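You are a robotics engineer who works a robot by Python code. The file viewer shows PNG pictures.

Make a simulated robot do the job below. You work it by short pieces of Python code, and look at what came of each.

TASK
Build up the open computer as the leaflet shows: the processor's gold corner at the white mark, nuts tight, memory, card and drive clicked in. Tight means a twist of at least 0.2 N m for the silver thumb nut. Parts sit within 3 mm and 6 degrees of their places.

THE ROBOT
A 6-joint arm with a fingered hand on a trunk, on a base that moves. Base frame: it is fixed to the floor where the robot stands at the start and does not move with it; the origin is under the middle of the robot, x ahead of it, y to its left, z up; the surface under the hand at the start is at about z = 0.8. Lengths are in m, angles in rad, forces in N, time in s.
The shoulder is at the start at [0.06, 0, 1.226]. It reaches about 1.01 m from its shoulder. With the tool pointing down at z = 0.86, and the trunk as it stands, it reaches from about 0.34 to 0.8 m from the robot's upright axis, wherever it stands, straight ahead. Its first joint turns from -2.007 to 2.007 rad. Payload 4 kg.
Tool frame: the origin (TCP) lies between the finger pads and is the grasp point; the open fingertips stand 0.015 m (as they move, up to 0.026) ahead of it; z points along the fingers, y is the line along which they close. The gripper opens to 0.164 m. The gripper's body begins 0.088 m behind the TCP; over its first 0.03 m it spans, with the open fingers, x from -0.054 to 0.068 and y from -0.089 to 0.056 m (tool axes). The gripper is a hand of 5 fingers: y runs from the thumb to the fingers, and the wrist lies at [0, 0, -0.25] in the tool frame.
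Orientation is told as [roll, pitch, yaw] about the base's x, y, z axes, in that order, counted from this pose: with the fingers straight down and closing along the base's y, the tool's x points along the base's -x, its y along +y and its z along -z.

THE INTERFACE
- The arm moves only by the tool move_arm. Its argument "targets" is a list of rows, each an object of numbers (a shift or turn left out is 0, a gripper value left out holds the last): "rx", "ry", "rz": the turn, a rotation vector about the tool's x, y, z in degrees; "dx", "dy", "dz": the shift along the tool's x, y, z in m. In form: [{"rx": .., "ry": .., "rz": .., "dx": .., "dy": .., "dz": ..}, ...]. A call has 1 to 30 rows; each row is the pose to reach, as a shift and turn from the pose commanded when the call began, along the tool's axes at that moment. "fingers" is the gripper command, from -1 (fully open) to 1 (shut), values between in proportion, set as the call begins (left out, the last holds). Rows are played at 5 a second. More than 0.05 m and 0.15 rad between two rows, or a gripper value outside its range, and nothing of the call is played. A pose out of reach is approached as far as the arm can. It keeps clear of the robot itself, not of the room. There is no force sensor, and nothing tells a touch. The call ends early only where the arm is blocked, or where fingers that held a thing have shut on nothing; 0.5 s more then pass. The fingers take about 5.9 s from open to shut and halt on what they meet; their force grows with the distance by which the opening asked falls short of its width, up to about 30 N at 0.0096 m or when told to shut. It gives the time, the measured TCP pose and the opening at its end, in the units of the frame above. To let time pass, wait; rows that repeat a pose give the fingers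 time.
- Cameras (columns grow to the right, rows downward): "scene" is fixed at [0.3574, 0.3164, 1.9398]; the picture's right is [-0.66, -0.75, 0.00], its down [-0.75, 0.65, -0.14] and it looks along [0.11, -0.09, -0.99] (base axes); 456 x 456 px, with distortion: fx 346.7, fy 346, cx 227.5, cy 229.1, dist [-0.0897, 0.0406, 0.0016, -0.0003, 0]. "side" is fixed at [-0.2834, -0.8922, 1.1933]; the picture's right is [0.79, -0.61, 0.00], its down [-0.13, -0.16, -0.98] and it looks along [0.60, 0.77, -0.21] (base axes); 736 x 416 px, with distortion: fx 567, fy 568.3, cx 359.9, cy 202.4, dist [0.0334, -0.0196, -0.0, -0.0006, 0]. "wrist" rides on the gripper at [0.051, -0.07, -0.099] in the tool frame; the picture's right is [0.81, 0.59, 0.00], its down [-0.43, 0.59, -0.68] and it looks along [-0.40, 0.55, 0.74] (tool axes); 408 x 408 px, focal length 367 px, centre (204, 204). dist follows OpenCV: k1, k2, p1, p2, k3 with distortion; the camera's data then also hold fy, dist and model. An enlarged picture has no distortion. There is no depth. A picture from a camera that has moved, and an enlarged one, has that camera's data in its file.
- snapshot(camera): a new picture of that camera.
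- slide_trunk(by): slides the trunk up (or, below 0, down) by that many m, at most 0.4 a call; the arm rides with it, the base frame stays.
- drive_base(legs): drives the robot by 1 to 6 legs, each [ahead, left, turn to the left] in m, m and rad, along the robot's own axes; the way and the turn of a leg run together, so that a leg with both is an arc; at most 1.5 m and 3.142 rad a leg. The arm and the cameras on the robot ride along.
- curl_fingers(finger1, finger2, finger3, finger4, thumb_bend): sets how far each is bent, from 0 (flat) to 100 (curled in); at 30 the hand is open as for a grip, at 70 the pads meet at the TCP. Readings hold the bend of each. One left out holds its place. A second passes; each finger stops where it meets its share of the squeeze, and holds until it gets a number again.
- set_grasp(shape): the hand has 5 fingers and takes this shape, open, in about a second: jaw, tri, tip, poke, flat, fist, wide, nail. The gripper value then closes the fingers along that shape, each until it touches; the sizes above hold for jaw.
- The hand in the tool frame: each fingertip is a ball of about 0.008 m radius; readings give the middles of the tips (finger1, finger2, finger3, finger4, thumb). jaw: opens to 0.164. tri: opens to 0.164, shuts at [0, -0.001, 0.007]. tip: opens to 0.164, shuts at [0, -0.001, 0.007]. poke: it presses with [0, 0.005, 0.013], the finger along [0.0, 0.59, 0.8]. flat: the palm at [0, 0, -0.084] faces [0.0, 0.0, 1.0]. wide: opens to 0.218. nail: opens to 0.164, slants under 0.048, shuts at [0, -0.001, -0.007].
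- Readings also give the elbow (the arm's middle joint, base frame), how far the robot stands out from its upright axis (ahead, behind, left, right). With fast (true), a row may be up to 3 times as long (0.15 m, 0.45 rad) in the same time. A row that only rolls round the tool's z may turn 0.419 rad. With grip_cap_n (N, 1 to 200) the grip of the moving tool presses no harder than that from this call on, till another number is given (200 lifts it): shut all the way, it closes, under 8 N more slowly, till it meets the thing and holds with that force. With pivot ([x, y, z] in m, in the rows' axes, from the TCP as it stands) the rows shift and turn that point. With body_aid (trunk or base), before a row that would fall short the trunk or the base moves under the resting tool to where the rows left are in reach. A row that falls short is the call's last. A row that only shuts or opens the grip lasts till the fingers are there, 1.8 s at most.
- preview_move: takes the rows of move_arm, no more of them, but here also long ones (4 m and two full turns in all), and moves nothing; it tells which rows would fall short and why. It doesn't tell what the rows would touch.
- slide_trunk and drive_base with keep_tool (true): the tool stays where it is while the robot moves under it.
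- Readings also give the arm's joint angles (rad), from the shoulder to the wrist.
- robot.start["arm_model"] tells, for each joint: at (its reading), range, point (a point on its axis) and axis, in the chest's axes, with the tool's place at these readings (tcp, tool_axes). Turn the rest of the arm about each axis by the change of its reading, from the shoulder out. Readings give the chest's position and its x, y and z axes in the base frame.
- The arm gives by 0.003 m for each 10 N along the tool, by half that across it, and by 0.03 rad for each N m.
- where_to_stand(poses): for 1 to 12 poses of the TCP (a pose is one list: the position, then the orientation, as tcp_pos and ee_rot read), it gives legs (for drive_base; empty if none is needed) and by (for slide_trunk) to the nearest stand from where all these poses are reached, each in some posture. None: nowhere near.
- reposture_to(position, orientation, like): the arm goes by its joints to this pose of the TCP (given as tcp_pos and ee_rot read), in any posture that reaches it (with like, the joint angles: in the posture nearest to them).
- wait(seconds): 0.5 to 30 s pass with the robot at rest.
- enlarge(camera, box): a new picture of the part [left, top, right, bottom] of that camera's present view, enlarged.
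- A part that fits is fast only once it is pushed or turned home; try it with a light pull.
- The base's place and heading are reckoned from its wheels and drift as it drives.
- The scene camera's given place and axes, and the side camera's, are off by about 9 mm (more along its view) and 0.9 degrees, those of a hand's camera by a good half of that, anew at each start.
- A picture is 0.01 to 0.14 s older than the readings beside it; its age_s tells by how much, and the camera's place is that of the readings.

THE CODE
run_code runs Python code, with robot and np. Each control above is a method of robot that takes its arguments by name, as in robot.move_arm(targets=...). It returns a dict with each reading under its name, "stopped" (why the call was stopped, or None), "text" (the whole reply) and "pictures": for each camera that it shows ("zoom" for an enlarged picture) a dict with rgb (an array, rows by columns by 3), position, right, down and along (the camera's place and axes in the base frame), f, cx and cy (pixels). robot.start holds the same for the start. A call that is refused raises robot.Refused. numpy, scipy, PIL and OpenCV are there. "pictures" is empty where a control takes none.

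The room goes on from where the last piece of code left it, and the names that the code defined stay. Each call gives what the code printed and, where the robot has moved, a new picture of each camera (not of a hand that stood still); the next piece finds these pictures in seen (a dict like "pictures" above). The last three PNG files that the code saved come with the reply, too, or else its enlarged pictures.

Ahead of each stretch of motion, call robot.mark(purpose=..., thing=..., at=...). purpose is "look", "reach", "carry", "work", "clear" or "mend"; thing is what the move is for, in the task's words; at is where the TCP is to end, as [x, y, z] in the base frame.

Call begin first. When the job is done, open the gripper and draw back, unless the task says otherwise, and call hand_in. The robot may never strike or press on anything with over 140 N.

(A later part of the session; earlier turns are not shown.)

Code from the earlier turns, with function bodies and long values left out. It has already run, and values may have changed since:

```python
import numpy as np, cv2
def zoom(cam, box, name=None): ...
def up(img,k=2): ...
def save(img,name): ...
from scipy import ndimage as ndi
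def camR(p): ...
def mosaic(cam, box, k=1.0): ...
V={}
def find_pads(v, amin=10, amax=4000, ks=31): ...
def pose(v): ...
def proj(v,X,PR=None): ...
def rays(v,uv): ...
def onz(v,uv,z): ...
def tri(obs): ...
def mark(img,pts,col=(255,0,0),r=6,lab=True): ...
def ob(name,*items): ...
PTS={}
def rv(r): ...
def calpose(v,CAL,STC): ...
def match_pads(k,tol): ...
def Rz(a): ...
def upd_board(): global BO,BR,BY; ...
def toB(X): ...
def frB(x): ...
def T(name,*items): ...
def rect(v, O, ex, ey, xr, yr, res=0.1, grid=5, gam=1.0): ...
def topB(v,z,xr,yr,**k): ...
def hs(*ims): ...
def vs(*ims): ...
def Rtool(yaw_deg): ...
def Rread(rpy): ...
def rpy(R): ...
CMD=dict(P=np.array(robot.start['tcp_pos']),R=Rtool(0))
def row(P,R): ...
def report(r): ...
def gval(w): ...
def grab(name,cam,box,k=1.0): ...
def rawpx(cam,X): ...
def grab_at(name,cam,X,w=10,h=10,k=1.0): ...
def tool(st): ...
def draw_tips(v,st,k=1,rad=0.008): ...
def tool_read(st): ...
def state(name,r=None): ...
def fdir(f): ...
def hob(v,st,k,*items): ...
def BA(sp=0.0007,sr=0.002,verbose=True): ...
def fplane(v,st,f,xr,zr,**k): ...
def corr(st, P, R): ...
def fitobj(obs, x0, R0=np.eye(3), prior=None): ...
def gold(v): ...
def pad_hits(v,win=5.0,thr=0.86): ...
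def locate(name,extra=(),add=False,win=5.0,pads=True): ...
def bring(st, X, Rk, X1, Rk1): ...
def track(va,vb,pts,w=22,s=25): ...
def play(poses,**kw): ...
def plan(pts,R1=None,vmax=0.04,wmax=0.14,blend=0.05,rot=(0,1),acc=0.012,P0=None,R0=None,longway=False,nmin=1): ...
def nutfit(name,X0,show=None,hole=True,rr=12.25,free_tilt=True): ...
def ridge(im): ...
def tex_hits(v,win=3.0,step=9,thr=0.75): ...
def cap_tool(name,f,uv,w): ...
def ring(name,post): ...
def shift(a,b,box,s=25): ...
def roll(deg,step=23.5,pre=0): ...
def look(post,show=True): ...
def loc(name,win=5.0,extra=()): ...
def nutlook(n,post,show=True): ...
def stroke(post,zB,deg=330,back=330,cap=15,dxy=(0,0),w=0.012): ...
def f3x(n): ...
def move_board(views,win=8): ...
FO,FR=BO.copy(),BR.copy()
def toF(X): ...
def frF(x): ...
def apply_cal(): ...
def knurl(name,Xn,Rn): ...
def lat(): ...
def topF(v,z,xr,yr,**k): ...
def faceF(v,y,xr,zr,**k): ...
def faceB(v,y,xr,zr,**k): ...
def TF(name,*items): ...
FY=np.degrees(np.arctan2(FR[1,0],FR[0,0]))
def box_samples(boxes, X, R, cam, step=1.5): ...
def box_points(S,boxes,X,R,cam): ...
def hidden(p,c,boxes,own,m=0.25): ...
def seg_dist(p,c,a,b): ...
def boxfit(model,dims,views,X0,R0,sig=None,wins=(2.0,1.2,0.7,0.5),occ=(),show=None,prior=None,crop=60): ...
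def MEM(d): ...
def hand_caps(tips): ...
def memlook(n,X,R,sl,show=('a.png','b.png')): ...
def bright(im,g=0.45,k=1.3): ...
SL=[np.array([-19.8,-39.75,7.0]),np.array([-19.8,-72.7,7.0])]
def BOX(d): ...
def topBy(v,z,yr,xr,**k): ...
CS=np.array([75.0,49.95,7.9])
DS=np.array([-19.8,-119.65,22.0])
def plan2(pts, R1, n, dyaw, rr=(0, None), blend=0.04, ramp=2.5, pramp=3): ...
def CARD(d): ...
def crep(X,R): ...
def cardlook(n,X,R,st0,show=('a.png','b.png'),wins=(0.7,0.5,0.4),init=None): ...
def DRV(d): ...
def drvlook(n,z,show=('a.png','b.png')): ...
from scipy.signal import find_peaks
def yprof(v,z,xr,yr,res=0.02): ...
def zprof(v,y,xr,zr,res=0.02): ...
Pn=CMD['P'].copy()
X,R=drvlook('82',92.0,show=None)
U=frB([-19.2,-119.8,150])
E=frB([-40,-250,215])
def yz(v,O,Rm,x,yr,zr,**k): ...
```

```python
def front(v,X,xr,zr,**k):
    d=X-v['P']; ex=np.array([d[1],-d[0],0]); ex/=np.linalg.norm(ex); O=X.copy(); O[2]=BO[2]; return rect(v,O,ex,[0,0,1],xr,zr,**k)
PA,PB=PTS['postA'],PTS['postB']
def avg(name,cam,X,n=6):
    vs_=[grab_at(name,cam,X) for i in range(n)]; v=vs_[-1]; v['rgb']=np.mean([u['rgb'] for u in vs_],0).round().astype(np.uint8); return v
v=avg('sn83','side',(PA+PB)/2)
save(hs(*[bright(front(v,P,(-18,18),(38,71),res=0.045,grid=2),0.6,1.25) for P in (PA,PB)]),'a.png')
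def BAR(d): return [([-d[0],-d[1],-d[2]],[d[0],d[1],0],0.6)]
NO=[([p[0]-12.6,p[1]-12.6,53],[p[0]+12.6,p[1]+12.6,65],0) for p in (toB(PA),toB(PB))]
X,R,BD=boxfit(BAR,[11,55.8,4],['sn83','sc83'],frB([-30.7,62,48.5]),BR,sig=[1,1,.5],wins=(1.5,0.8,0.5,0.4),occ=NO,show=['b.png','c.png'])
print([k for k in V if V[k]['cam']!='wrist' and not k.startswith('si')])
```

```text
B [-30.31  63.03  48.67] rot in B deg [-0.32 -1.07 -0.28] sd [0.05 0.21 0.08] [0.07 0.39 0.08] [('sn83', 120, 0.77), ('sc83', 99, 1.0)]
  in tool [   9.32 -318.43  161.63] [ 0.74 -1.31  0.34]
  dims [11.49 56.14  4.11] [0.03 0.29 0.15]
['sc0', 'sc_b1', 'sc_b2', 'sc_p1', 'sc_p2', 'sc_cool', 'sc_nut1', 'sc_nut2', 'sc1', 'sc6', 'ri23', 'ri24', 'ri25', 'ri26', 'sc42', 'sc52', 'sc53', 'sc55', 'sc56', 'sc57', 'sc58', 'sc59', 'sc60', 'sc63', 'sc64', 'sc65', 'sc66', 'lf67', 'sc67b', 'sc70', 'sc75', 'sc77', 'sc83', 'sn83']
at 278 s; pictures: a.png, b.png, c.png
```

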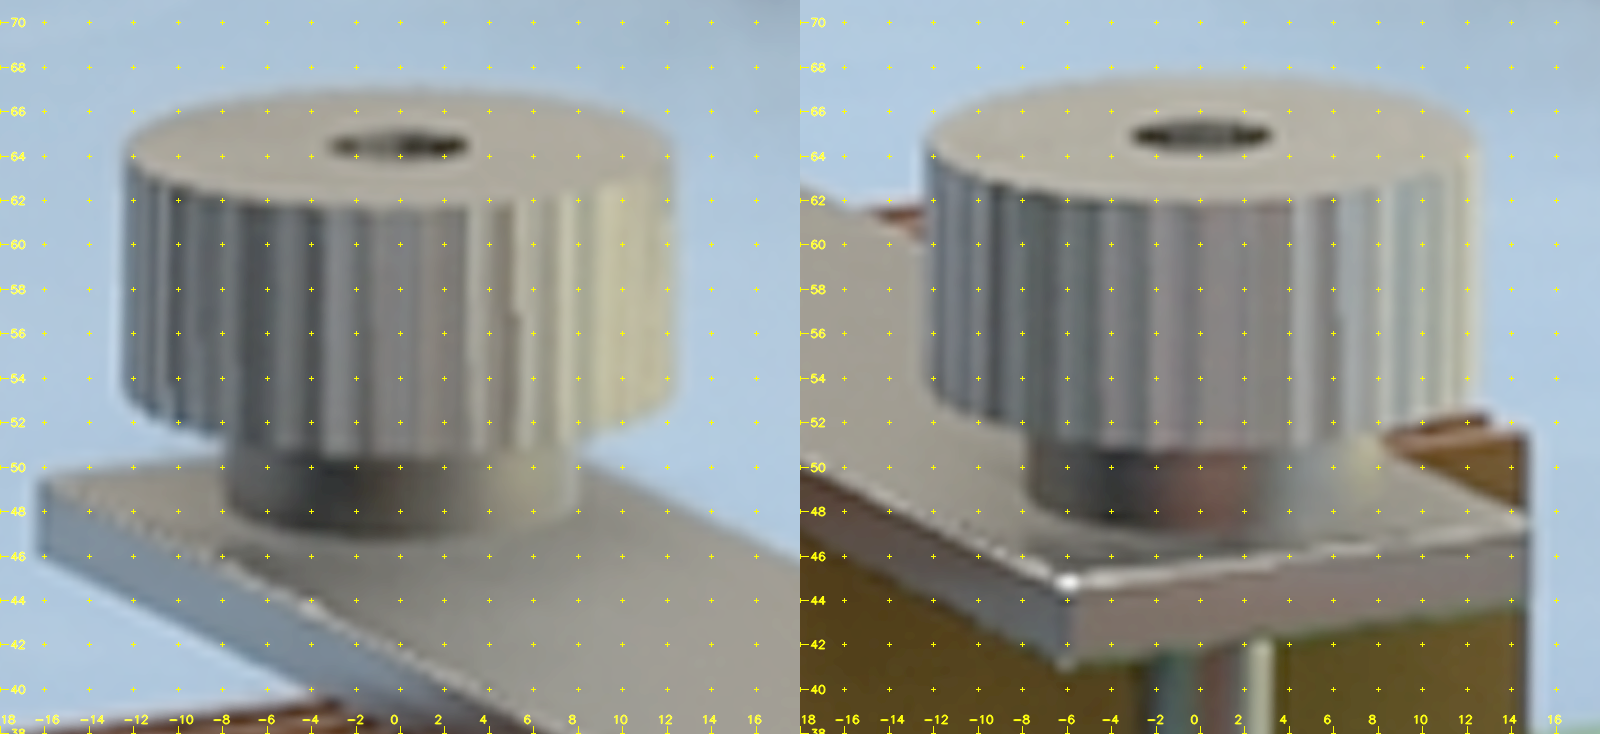

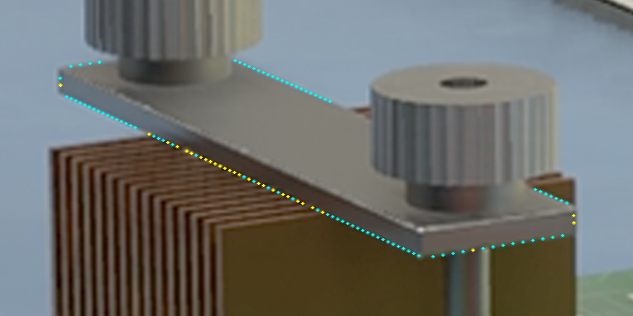

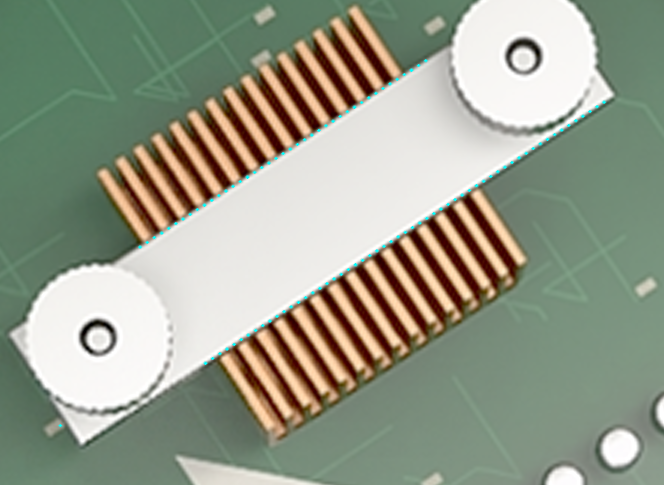

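```python
def patch(v,O,Rm,p,w,h,res=0.1):
    X=O+Rm@np.array(p)*1e-3; d=X-v['P']; ex=np.array([d[1],-d[0],0]); ex/=np.linalg.norm(ex)
    return np.sqrt(rect(v,X,ex,[0,0,1],(-w,w),(-h,h),res=res,grid=0).astype(np.float32))
def tm(ref,k,p,w,h,s=3):
    fr=lambda n:(FO,FR) if int(n[2:4])<=40 else (BO,BR)
    A=patch(V[ref],*fr(ref),p,w,h); B=patch(V[k],*fr(k),p,w+s,h+s); c=cv2.matchTemplate(B,A,cv2.TM_CCOEFF_NORMED); j,i=np.unravel_index(c.argmax(),c.shape)
    if c.max()<0.8 or min(i,j)==0 or max(i,j)>=c.shape[0]-1: return '      --      '
    dj=0.5*(c[j-1,i]-c[j+1,i])/(c[j-1,i]-2*c[j,i]+c[j+1,i]); return '%5.1f %5.2f %2d'%(i*0.1-s,-((j+dj)*0.1-s),min(99,c.max()*100))
F_={'barA':([-41.3,118,46.5],3,3.5),'barB':([-41.3,6,46.5],4,3),'barBr':([-18.3,6,46.5],2.5,3),'baseL':([-57,89,12],2.5,4),'baseN':([-57,35,12],5,4),'baseR':([-3,35,12],2.5,4),'finL':([-57,89,43],3,3),'finN':([-57,35,43],4,2.5)}
print('    ',*['%-14s'%k for k in F_])
for k in [k for k in V if k.startswith('si') and k[2:].isdigit() and 19<=int(k[2:])<=53]:
    print(k,*[tm('si22',k,*a) for a in F_.values()],'| nuts',tm('sn83',k,[-29.73,105.9,64.5],4,1.6,s=2),tm('sn83',k,[-29.8,18.1,64.9],4,1.6,s=2))
```

```text
barA           barB           barBr          baseL          baseN          baseR          finL           finN          
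si19       --             --             --         0.2 -0.03 97   0.2  0.12 95   0.1  0.16 98   0.1 -0.66 87   0.1 -1.64 85 | nuts       --             --      
si20   0.1 -0.11 96   0.0  0.02 97   0.1  0.03 99   0.0  0.05 98   0.2 -0.03 96   0.0 -0.04 99   0.0 -0.02 99   0.1  0.06 94 | nuts       --             --      
si21   0.1 -0.11 96   0.0  0.02 97   0.1  0.03 99   0.0  0.07 98   0.2 -0.03 95   0.0 -0.05 99   0.0 -0.04 99   0.1  0.06 94 | nuts       --             --      
si22   0.0  0.00 99   0.0 -0.00 99   0.0 -0.00 99   0.0  0.00 99   0.0  0.00 99   0.0 -0.00 99   0.0 -0.00 99   0.0 -0.00 99 | nuts       --             --      
si23   0.0  0.02 99   0.0 -0.02 99   0.0  0.01 99   0.0 -0.01 99   0.0  0.00 98   0.0  0.01 99   0.0  0.01 99   0.0 -0.03 99 | nuts       --             --      
si24   0.0  0.02 99   0.0 -0.01 99   0.0 -0.01 99   0.0 -0.03 99   0.0  0.00 99   0.0  0.00 99   0.0 -0.00 99   0.0 -0.04 99 | nuts       --             --      
si25   0.0  0.03 99   0.0 -0.02 99   0.0 -0.01 99   0.0 -0.03 99   0.0  0.00 99   0.0 -0.00 99   0.0  0.01 99   0.0 -0.02 99 | nuts       --             --      
si26       --         0.0 -0.01 99   0.0 -0.00 99   0.0 -0.02 99   0.0  0.01 98   0.0 -0.01 99   0.0 -0.00 99   0.0 -0.15 98 | nuts       --             --      
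si27       --         0.0 -0.01 99   0.0  0.01 99   0.0 -0.01 98   0.0 -0.00 98   0.0  0.02 99   0.0  0.02 99   0.0 -0.12 98 | nuts       --             --      
si28       --         0.0 -0.01 99   0.0 -0.00 99   0.0 -0.02 98   0.0 -0.01 98   0.0  0.01 99   0.0  0.01 99   0.0 -0.14 98 | nuts       --             --      
si29       --        -1.2  0.08 96  -0.6 -0.05 97  -0.3 -0.07 98  -0.3  0.01 95  -0.6 -0.02 99  -0.4  0.11 99  -0.9  0.04 94 | nuts       --             --      
si31       --        -1.2  0.03 96  -0.6 -0.08 98  -0.2  0.04 97  -0.4  0.08 95  -0.6 -0.03 99  -0.3  0.18 99       --       | nuts       --             --      
si32       --        -0.9  0.05 96  -0.8  0.06 98  -0.6 -0.05 98  -0.3 -0.06 95  -0.7 -0.01 99  -0.7 -0.05 99       --       | nuts       --             --      
si33       --        -1.0  0.94 94  -0.9  1.03 99  -0.6 -0.05 96  -0.3  0.31 94  -0.7  0.46 99  -0.9 -0.09 99  -0.9  0.60 95 | nuts       --             --      
si34  -0.8 -0.36 98  -0.8  0.31 96  -0.8  0.30 97  -0.7 -0.12 98  -0.2  0.02 95  -0.8  0.11 98  -0.8 -0.19 99  -0.8  0.08 95 | nuts       --             --      
si35  -1.0 -0.47 97       --        -1.0  0.84 91  -0.7 -0.11 97  -0.7  0.73 93  -0.8  0.71 98  -1.0  0.00 99  -1.0  0.86 94 | nuts       --             --      
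si36  -1.0 -0.50 97  -0.9  0.88 82  -1.0  0.81 92  -0.7 -0.12 97  -0.7  0.70 93  -0.8  0.70 99  -0.9 -0.02 99  -0.9  0.87 94 | nuts       --             --      
si37  -0.9 -0.52 97       --        -1.0  0.30 90  -0.7 -0.12 97  -0.7  0.69 93  -0.7  0.70 99  -0.9 -0.02 99  -0.9  0.86 94 | nuts       --             --      
si38  -1.1 -0.16 97       --        -1.4 -0.48 89  -1.1 -0.16 97  -1.2  0.40 93  -1.3  0.29 98  -1.2  0.04 99  -1.4  0.32 95 | nuts       --             --      
si39  -1.0 -0.02 97       --        -1.5 -0.43 90  -1.1  0.01 96  -1.3  0.48 93  -1.4  0.34 98  -1.2  0.18 99  -1.6  0.46 95 | nuts       --             --      
si40  -1.0 -0.02 97       --        -1.5 -0.56 88  -1.1  0.02 96  -1.3  0.47 92  -1.4  0.31 98  -1.2  0.16 99  -1.5  0.47 95 | nuts       --             --      
si41  -0.9  0.02 98  -1.9  0.23 93  -1.8  0.30 97  -1.0  0.14 96  -1.6  0.40 92  -1.3  0.25 99  -1.2  0.11 99  -1.6  0.31 96 | nuts       --         0.1  0.06 94
si42  -0.9 -0.25 97  -1.8  0.10 82  -1.8  0.20 93  -1.0 -0.09 97  -1.3  0.22 93  -1.3  0.33 99  -1.2 -0.13 99  -1.6  0.18 95 | nuts       --             --      
si43  -0.7  0.03 98       --        -1.6 -1.04 89  -0.9  0.04 97  -1.4  0.37 93  -1.3  0.19 99  -1.1  0.09 99  -1.5  0.35 96 | nuts       --             --      
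si44  -0.7  0.03 98       --        -1.6 -1.16 88  -0.9  0.06 97  -1.3  0.37 93  -1.2  0.21 99  -1.0  0.10 99  -1.5  0.34 95 | nuts       --             --      
si45  -0.7  0.04 98       --        -1.6 -1.19 89  -0.9  0.05 97  -1.3  0.36 93  -1.3  0.18 99  -1.0  0.09 98  -1.5  0.34 96 | nuts       --             --      
si46  -0.6  0.04 99       --        -1.6 -1.42 88  -0.9  0.07 97  -1.4  0.38 93  -1.3  0.17 99  -1.0  0.10 99  -1.5  0.32 96 | nuts       --             --      
si47       --        -1.7  0.20 92  -1.6  0.30 98  -0.9 -0.03 98  -1.2  0.31 92  -1.2  0.19 99  -1.0  0.08 99  -1.5  0.21 96 | nuts       --        -0.1  0.05 95
si48       --        -1.7  0.19 92  -1.6  0.31 98  -0.9 -0.05 97  -1.2  0.30 92  -1.2  0.17 99  -1.0  0.08 99  -1.5  0.20 96 | nuts       --        -0.1  0.05 95
si49       --        -1.7  0.20 93  -1.6  0.32 98  -0.9  0.11 98  -0.6  0.11 92  -1.2  0.20 99  -1.1  0.05 99  -1.5  0.07 96 | nuts   0.2  0.08 94  -0.1  0.05 97
si50       --        -1.7  0.24 94  -1.6  0.34 98  -1.0  0.06 98  -1.3  0.29 92  -1.3  0.17 99  -1.1  0.02 99  -1.5  0.02 96 | nuts  -1.4  0.06 87   0.0  0.05 97
si51       --        -1.6  0.24 94  -1.6  0.33 98  -1.0  0.03 98  -1.3  0.30 92  -1.3  0.16 99  -1.1  0.02 99  -1.5  0.09 96 | nuts       --        -0.1  0.05 94
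si52       --        -1.6  0.23 93  -1.6  0.33 98  -1.0  0.12 96  -0.6  0.08 92  -1.3  0.16 99  -1.1 -0.01 99  -1.5  0.18 96 | nuts       --        -0.2  0.06 95
si53  -0.8 -0.40 97  -1.9  0.30 91  -1.6  0.47 99  -0.9 -0.16 98  -0.8  0.08 93  -1.1  0.24 98  -1.1 -0.25 99  -1.4  0.28 95 | nuts  -0.1 -0.09 97   0.0  0.15 95
at 278 s; pictures: none, as the robot has not moved
```

```python
ims=[]
for k in ['si34','si35','si37','si38','si41','si42','si44','si46','si53','sn83']:
    O,Rm=(FO,FR) if int(k[2:4])<=40 else (BO,BR)
    im=bright(front(V[k],O+Rm@np.array([-29.73,105.9,60])*1e-3,(-18,14),(43,70),res=0.1,grid=2*2),0.6,1.2).copy(); cv2.putText(im,k,(200,20),0,0.7,(255,0,0),2); ims.append(im)
    print(k,tm('sn83',k,[-40.4,112.2,63.5],2.5,3,s=2),'|',tm('sn83',k,[-40.4,112.2,53.8],2.5,2,s=2),'|',tm('sn83',k,[-41.3,118,46.5],3,3.5))
save(vs(hs(*ims[:5]),hs(*ims[5:])),'a.png')
```

```text
si34   0.1  0.12 97 |   0.3 -0.10 95 |   0.0 -0.15 98
si35   0.1  0.12 97 |   0.3 -0.10 95 |  -0.2 -0.24 99
si37   0.1  0.12 97 |   0.3 -0.11 95 |  -0.1 -0.30 99
si38   0.0  0.13 96 |   0.3 -0.11 95 |  -0.3  0.05 99
si41   0.0  0.17 96 |   0.3 -0.09 95 |  -0.2  0.26 98
si42       --       |       --       |  -0.2  0.00 99
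si44  -0.1 -0.06 91 |   0.0  0.11 95 |   0.1  0.24 98
si46  -0.2 -0.12 84 |   0.0  0.12 95 |   0.1  0.26 98
si53   0.0 -0.13 99 |   0.1 -0.17 98 |   0.0 -0.18 99
sn83   0.0 -0.00 99 |   0.0  0.00 99 |   0.0  0.00 99
at 278 s; pictures: a.png
```

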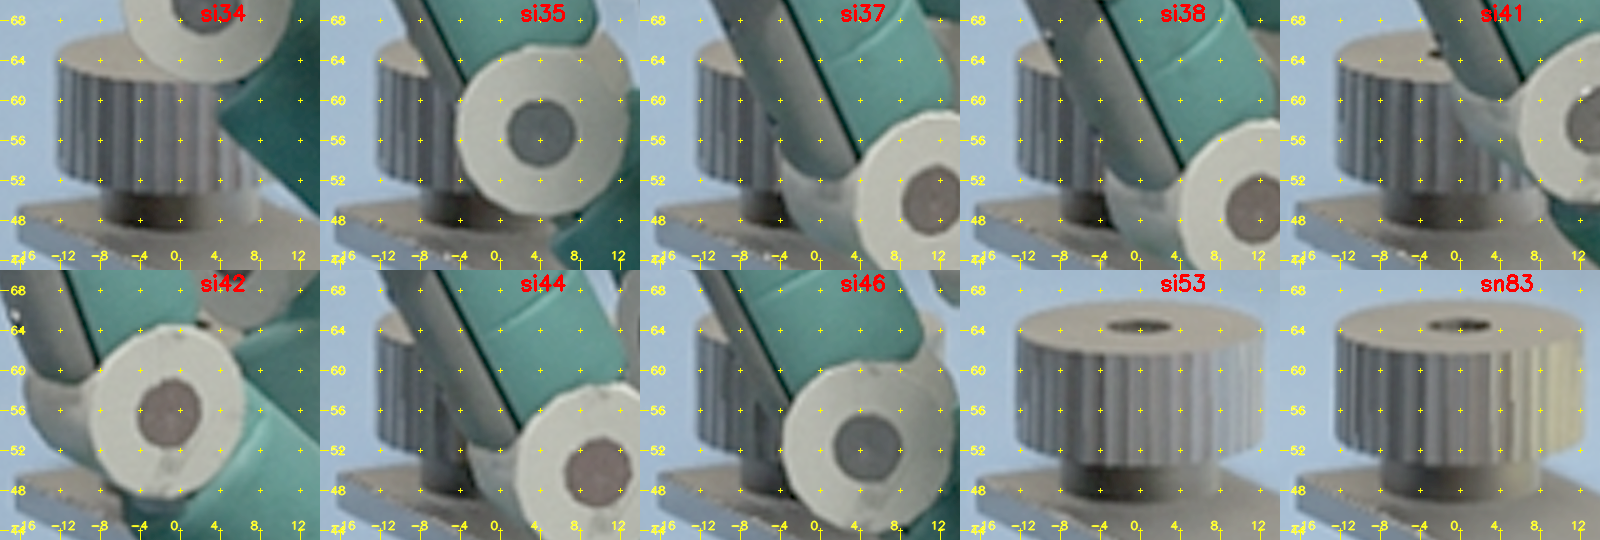

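```python
im=topB(V['sc83'],34.8,(-115,115),(-150,150),res=0.25,grid=0).copy()
v=V['sc83']; im=up(v['rgb'],1.6).copy()
def outline(c,hx,hy,z): cv2.polylines(im,[np.round((proj(v,np.array([frB([c[0]+a*hx,c[1]+b*hy,z]) for a,b in ((1,1),(1,-1),(-1,-1),(-1,1))]))*1.6-.5)*8).astype(np.int32)],True,(255,255,0),1,cv2.LINE_AA,3)
for s in SL: outline(s,62.7,3.5,34.8)
outline(CS,7.8,64.8,63.9); outline(DS,34.9,4.75,101); outline([-29.78,62.0],11.5,56,48.7)
save(im,'a.png')
zprof(V['si83'],DS[1]-4.75,(-53,-47),(97,107))
for s in SL: zprof(V['si83'],s[1]-3.5,(-78,-62),(30,40))
v2=grab('sc83f','scene',[262,120,368,208]); save(hs(topF(V['sc1'],1.8,(-100,100),(-420,-175),res=0.4,grid=25),topF(v2,1.8,(-100,100),(-420,-175),res=0.4,grid=25)),'b.png')
print('board shift mm',np.round((BO-FO)*1e3,1),'deg',round(np.degrees(BY)-FY,2))
```

```text
[(104.17, 0.96), (102.19, 1.0), (100.91, 0.83)]
[(39.75, 0.17), (36.97, 1.0), (34.57, 0.53)]
[(36.73, 1.0), (34.11, 0.55)]
board shift mm [-1.4 -4.8  0. ] deg 0.49
at 278 s; pictures: a.png, b.png
```

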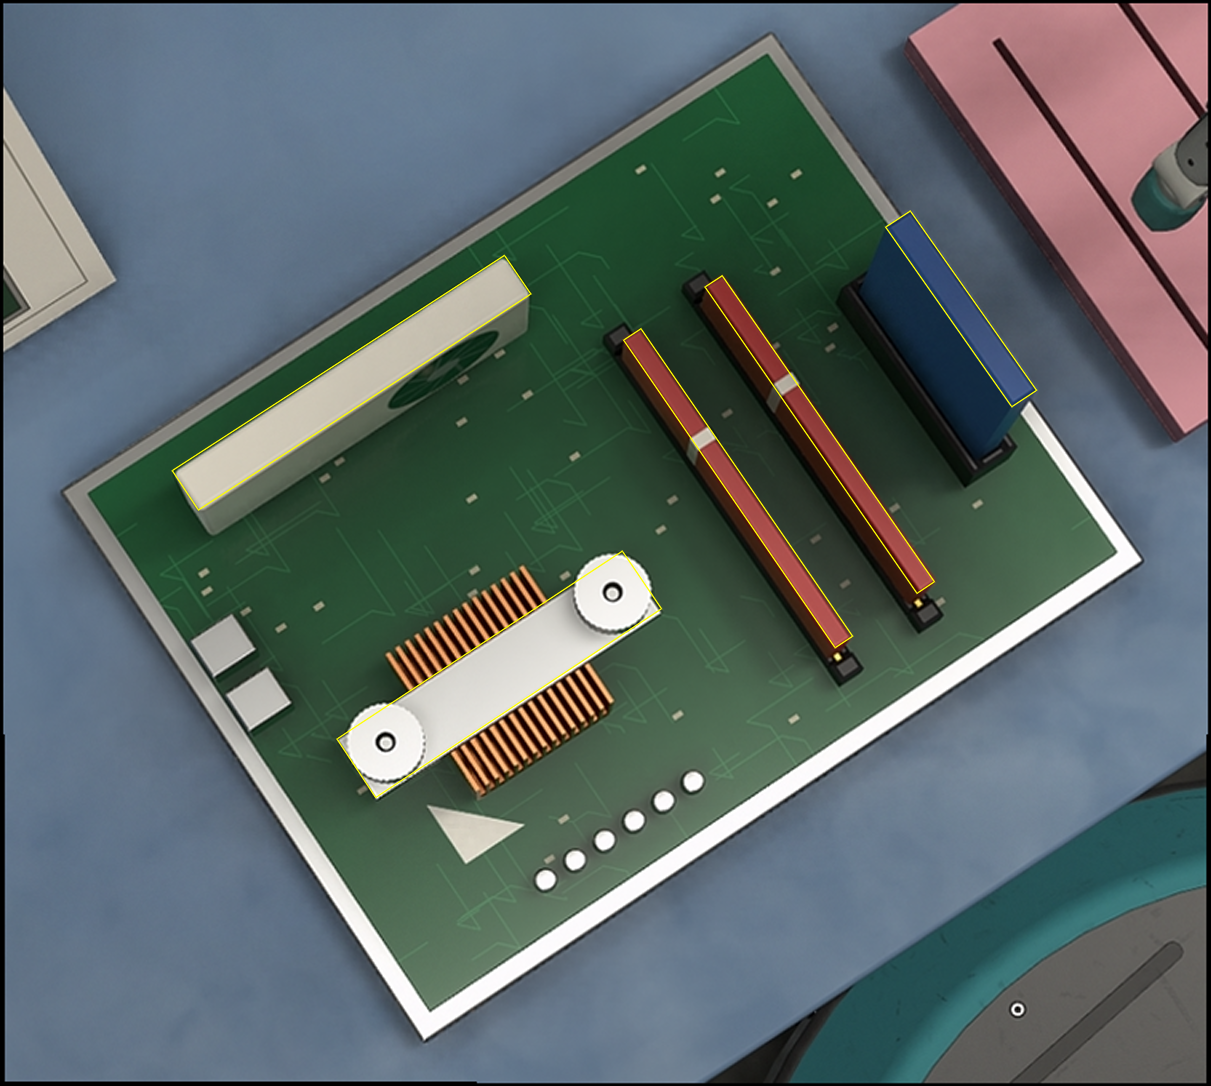

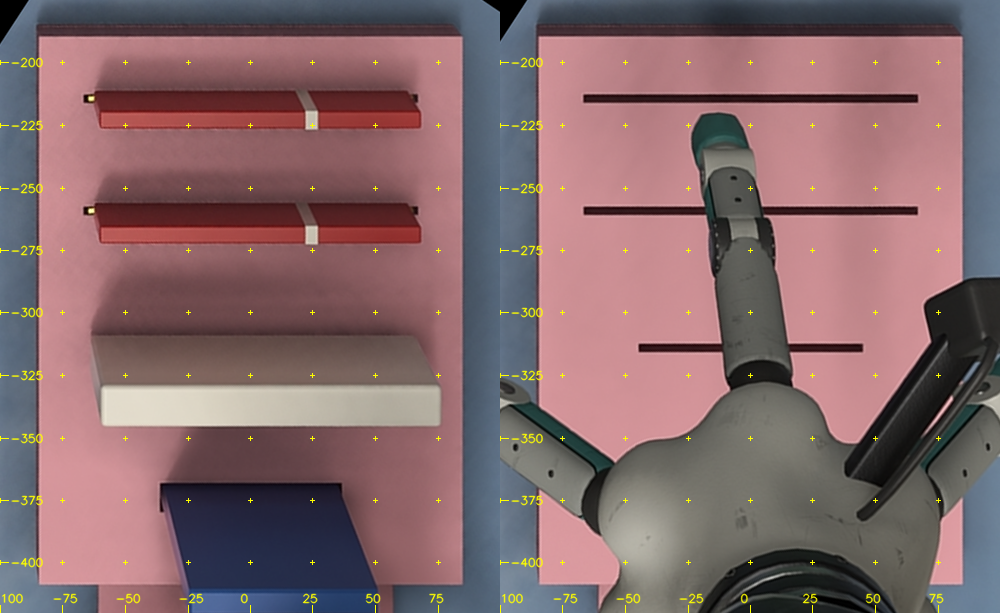

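Request:
hand_in()

```text
Handed in.
```

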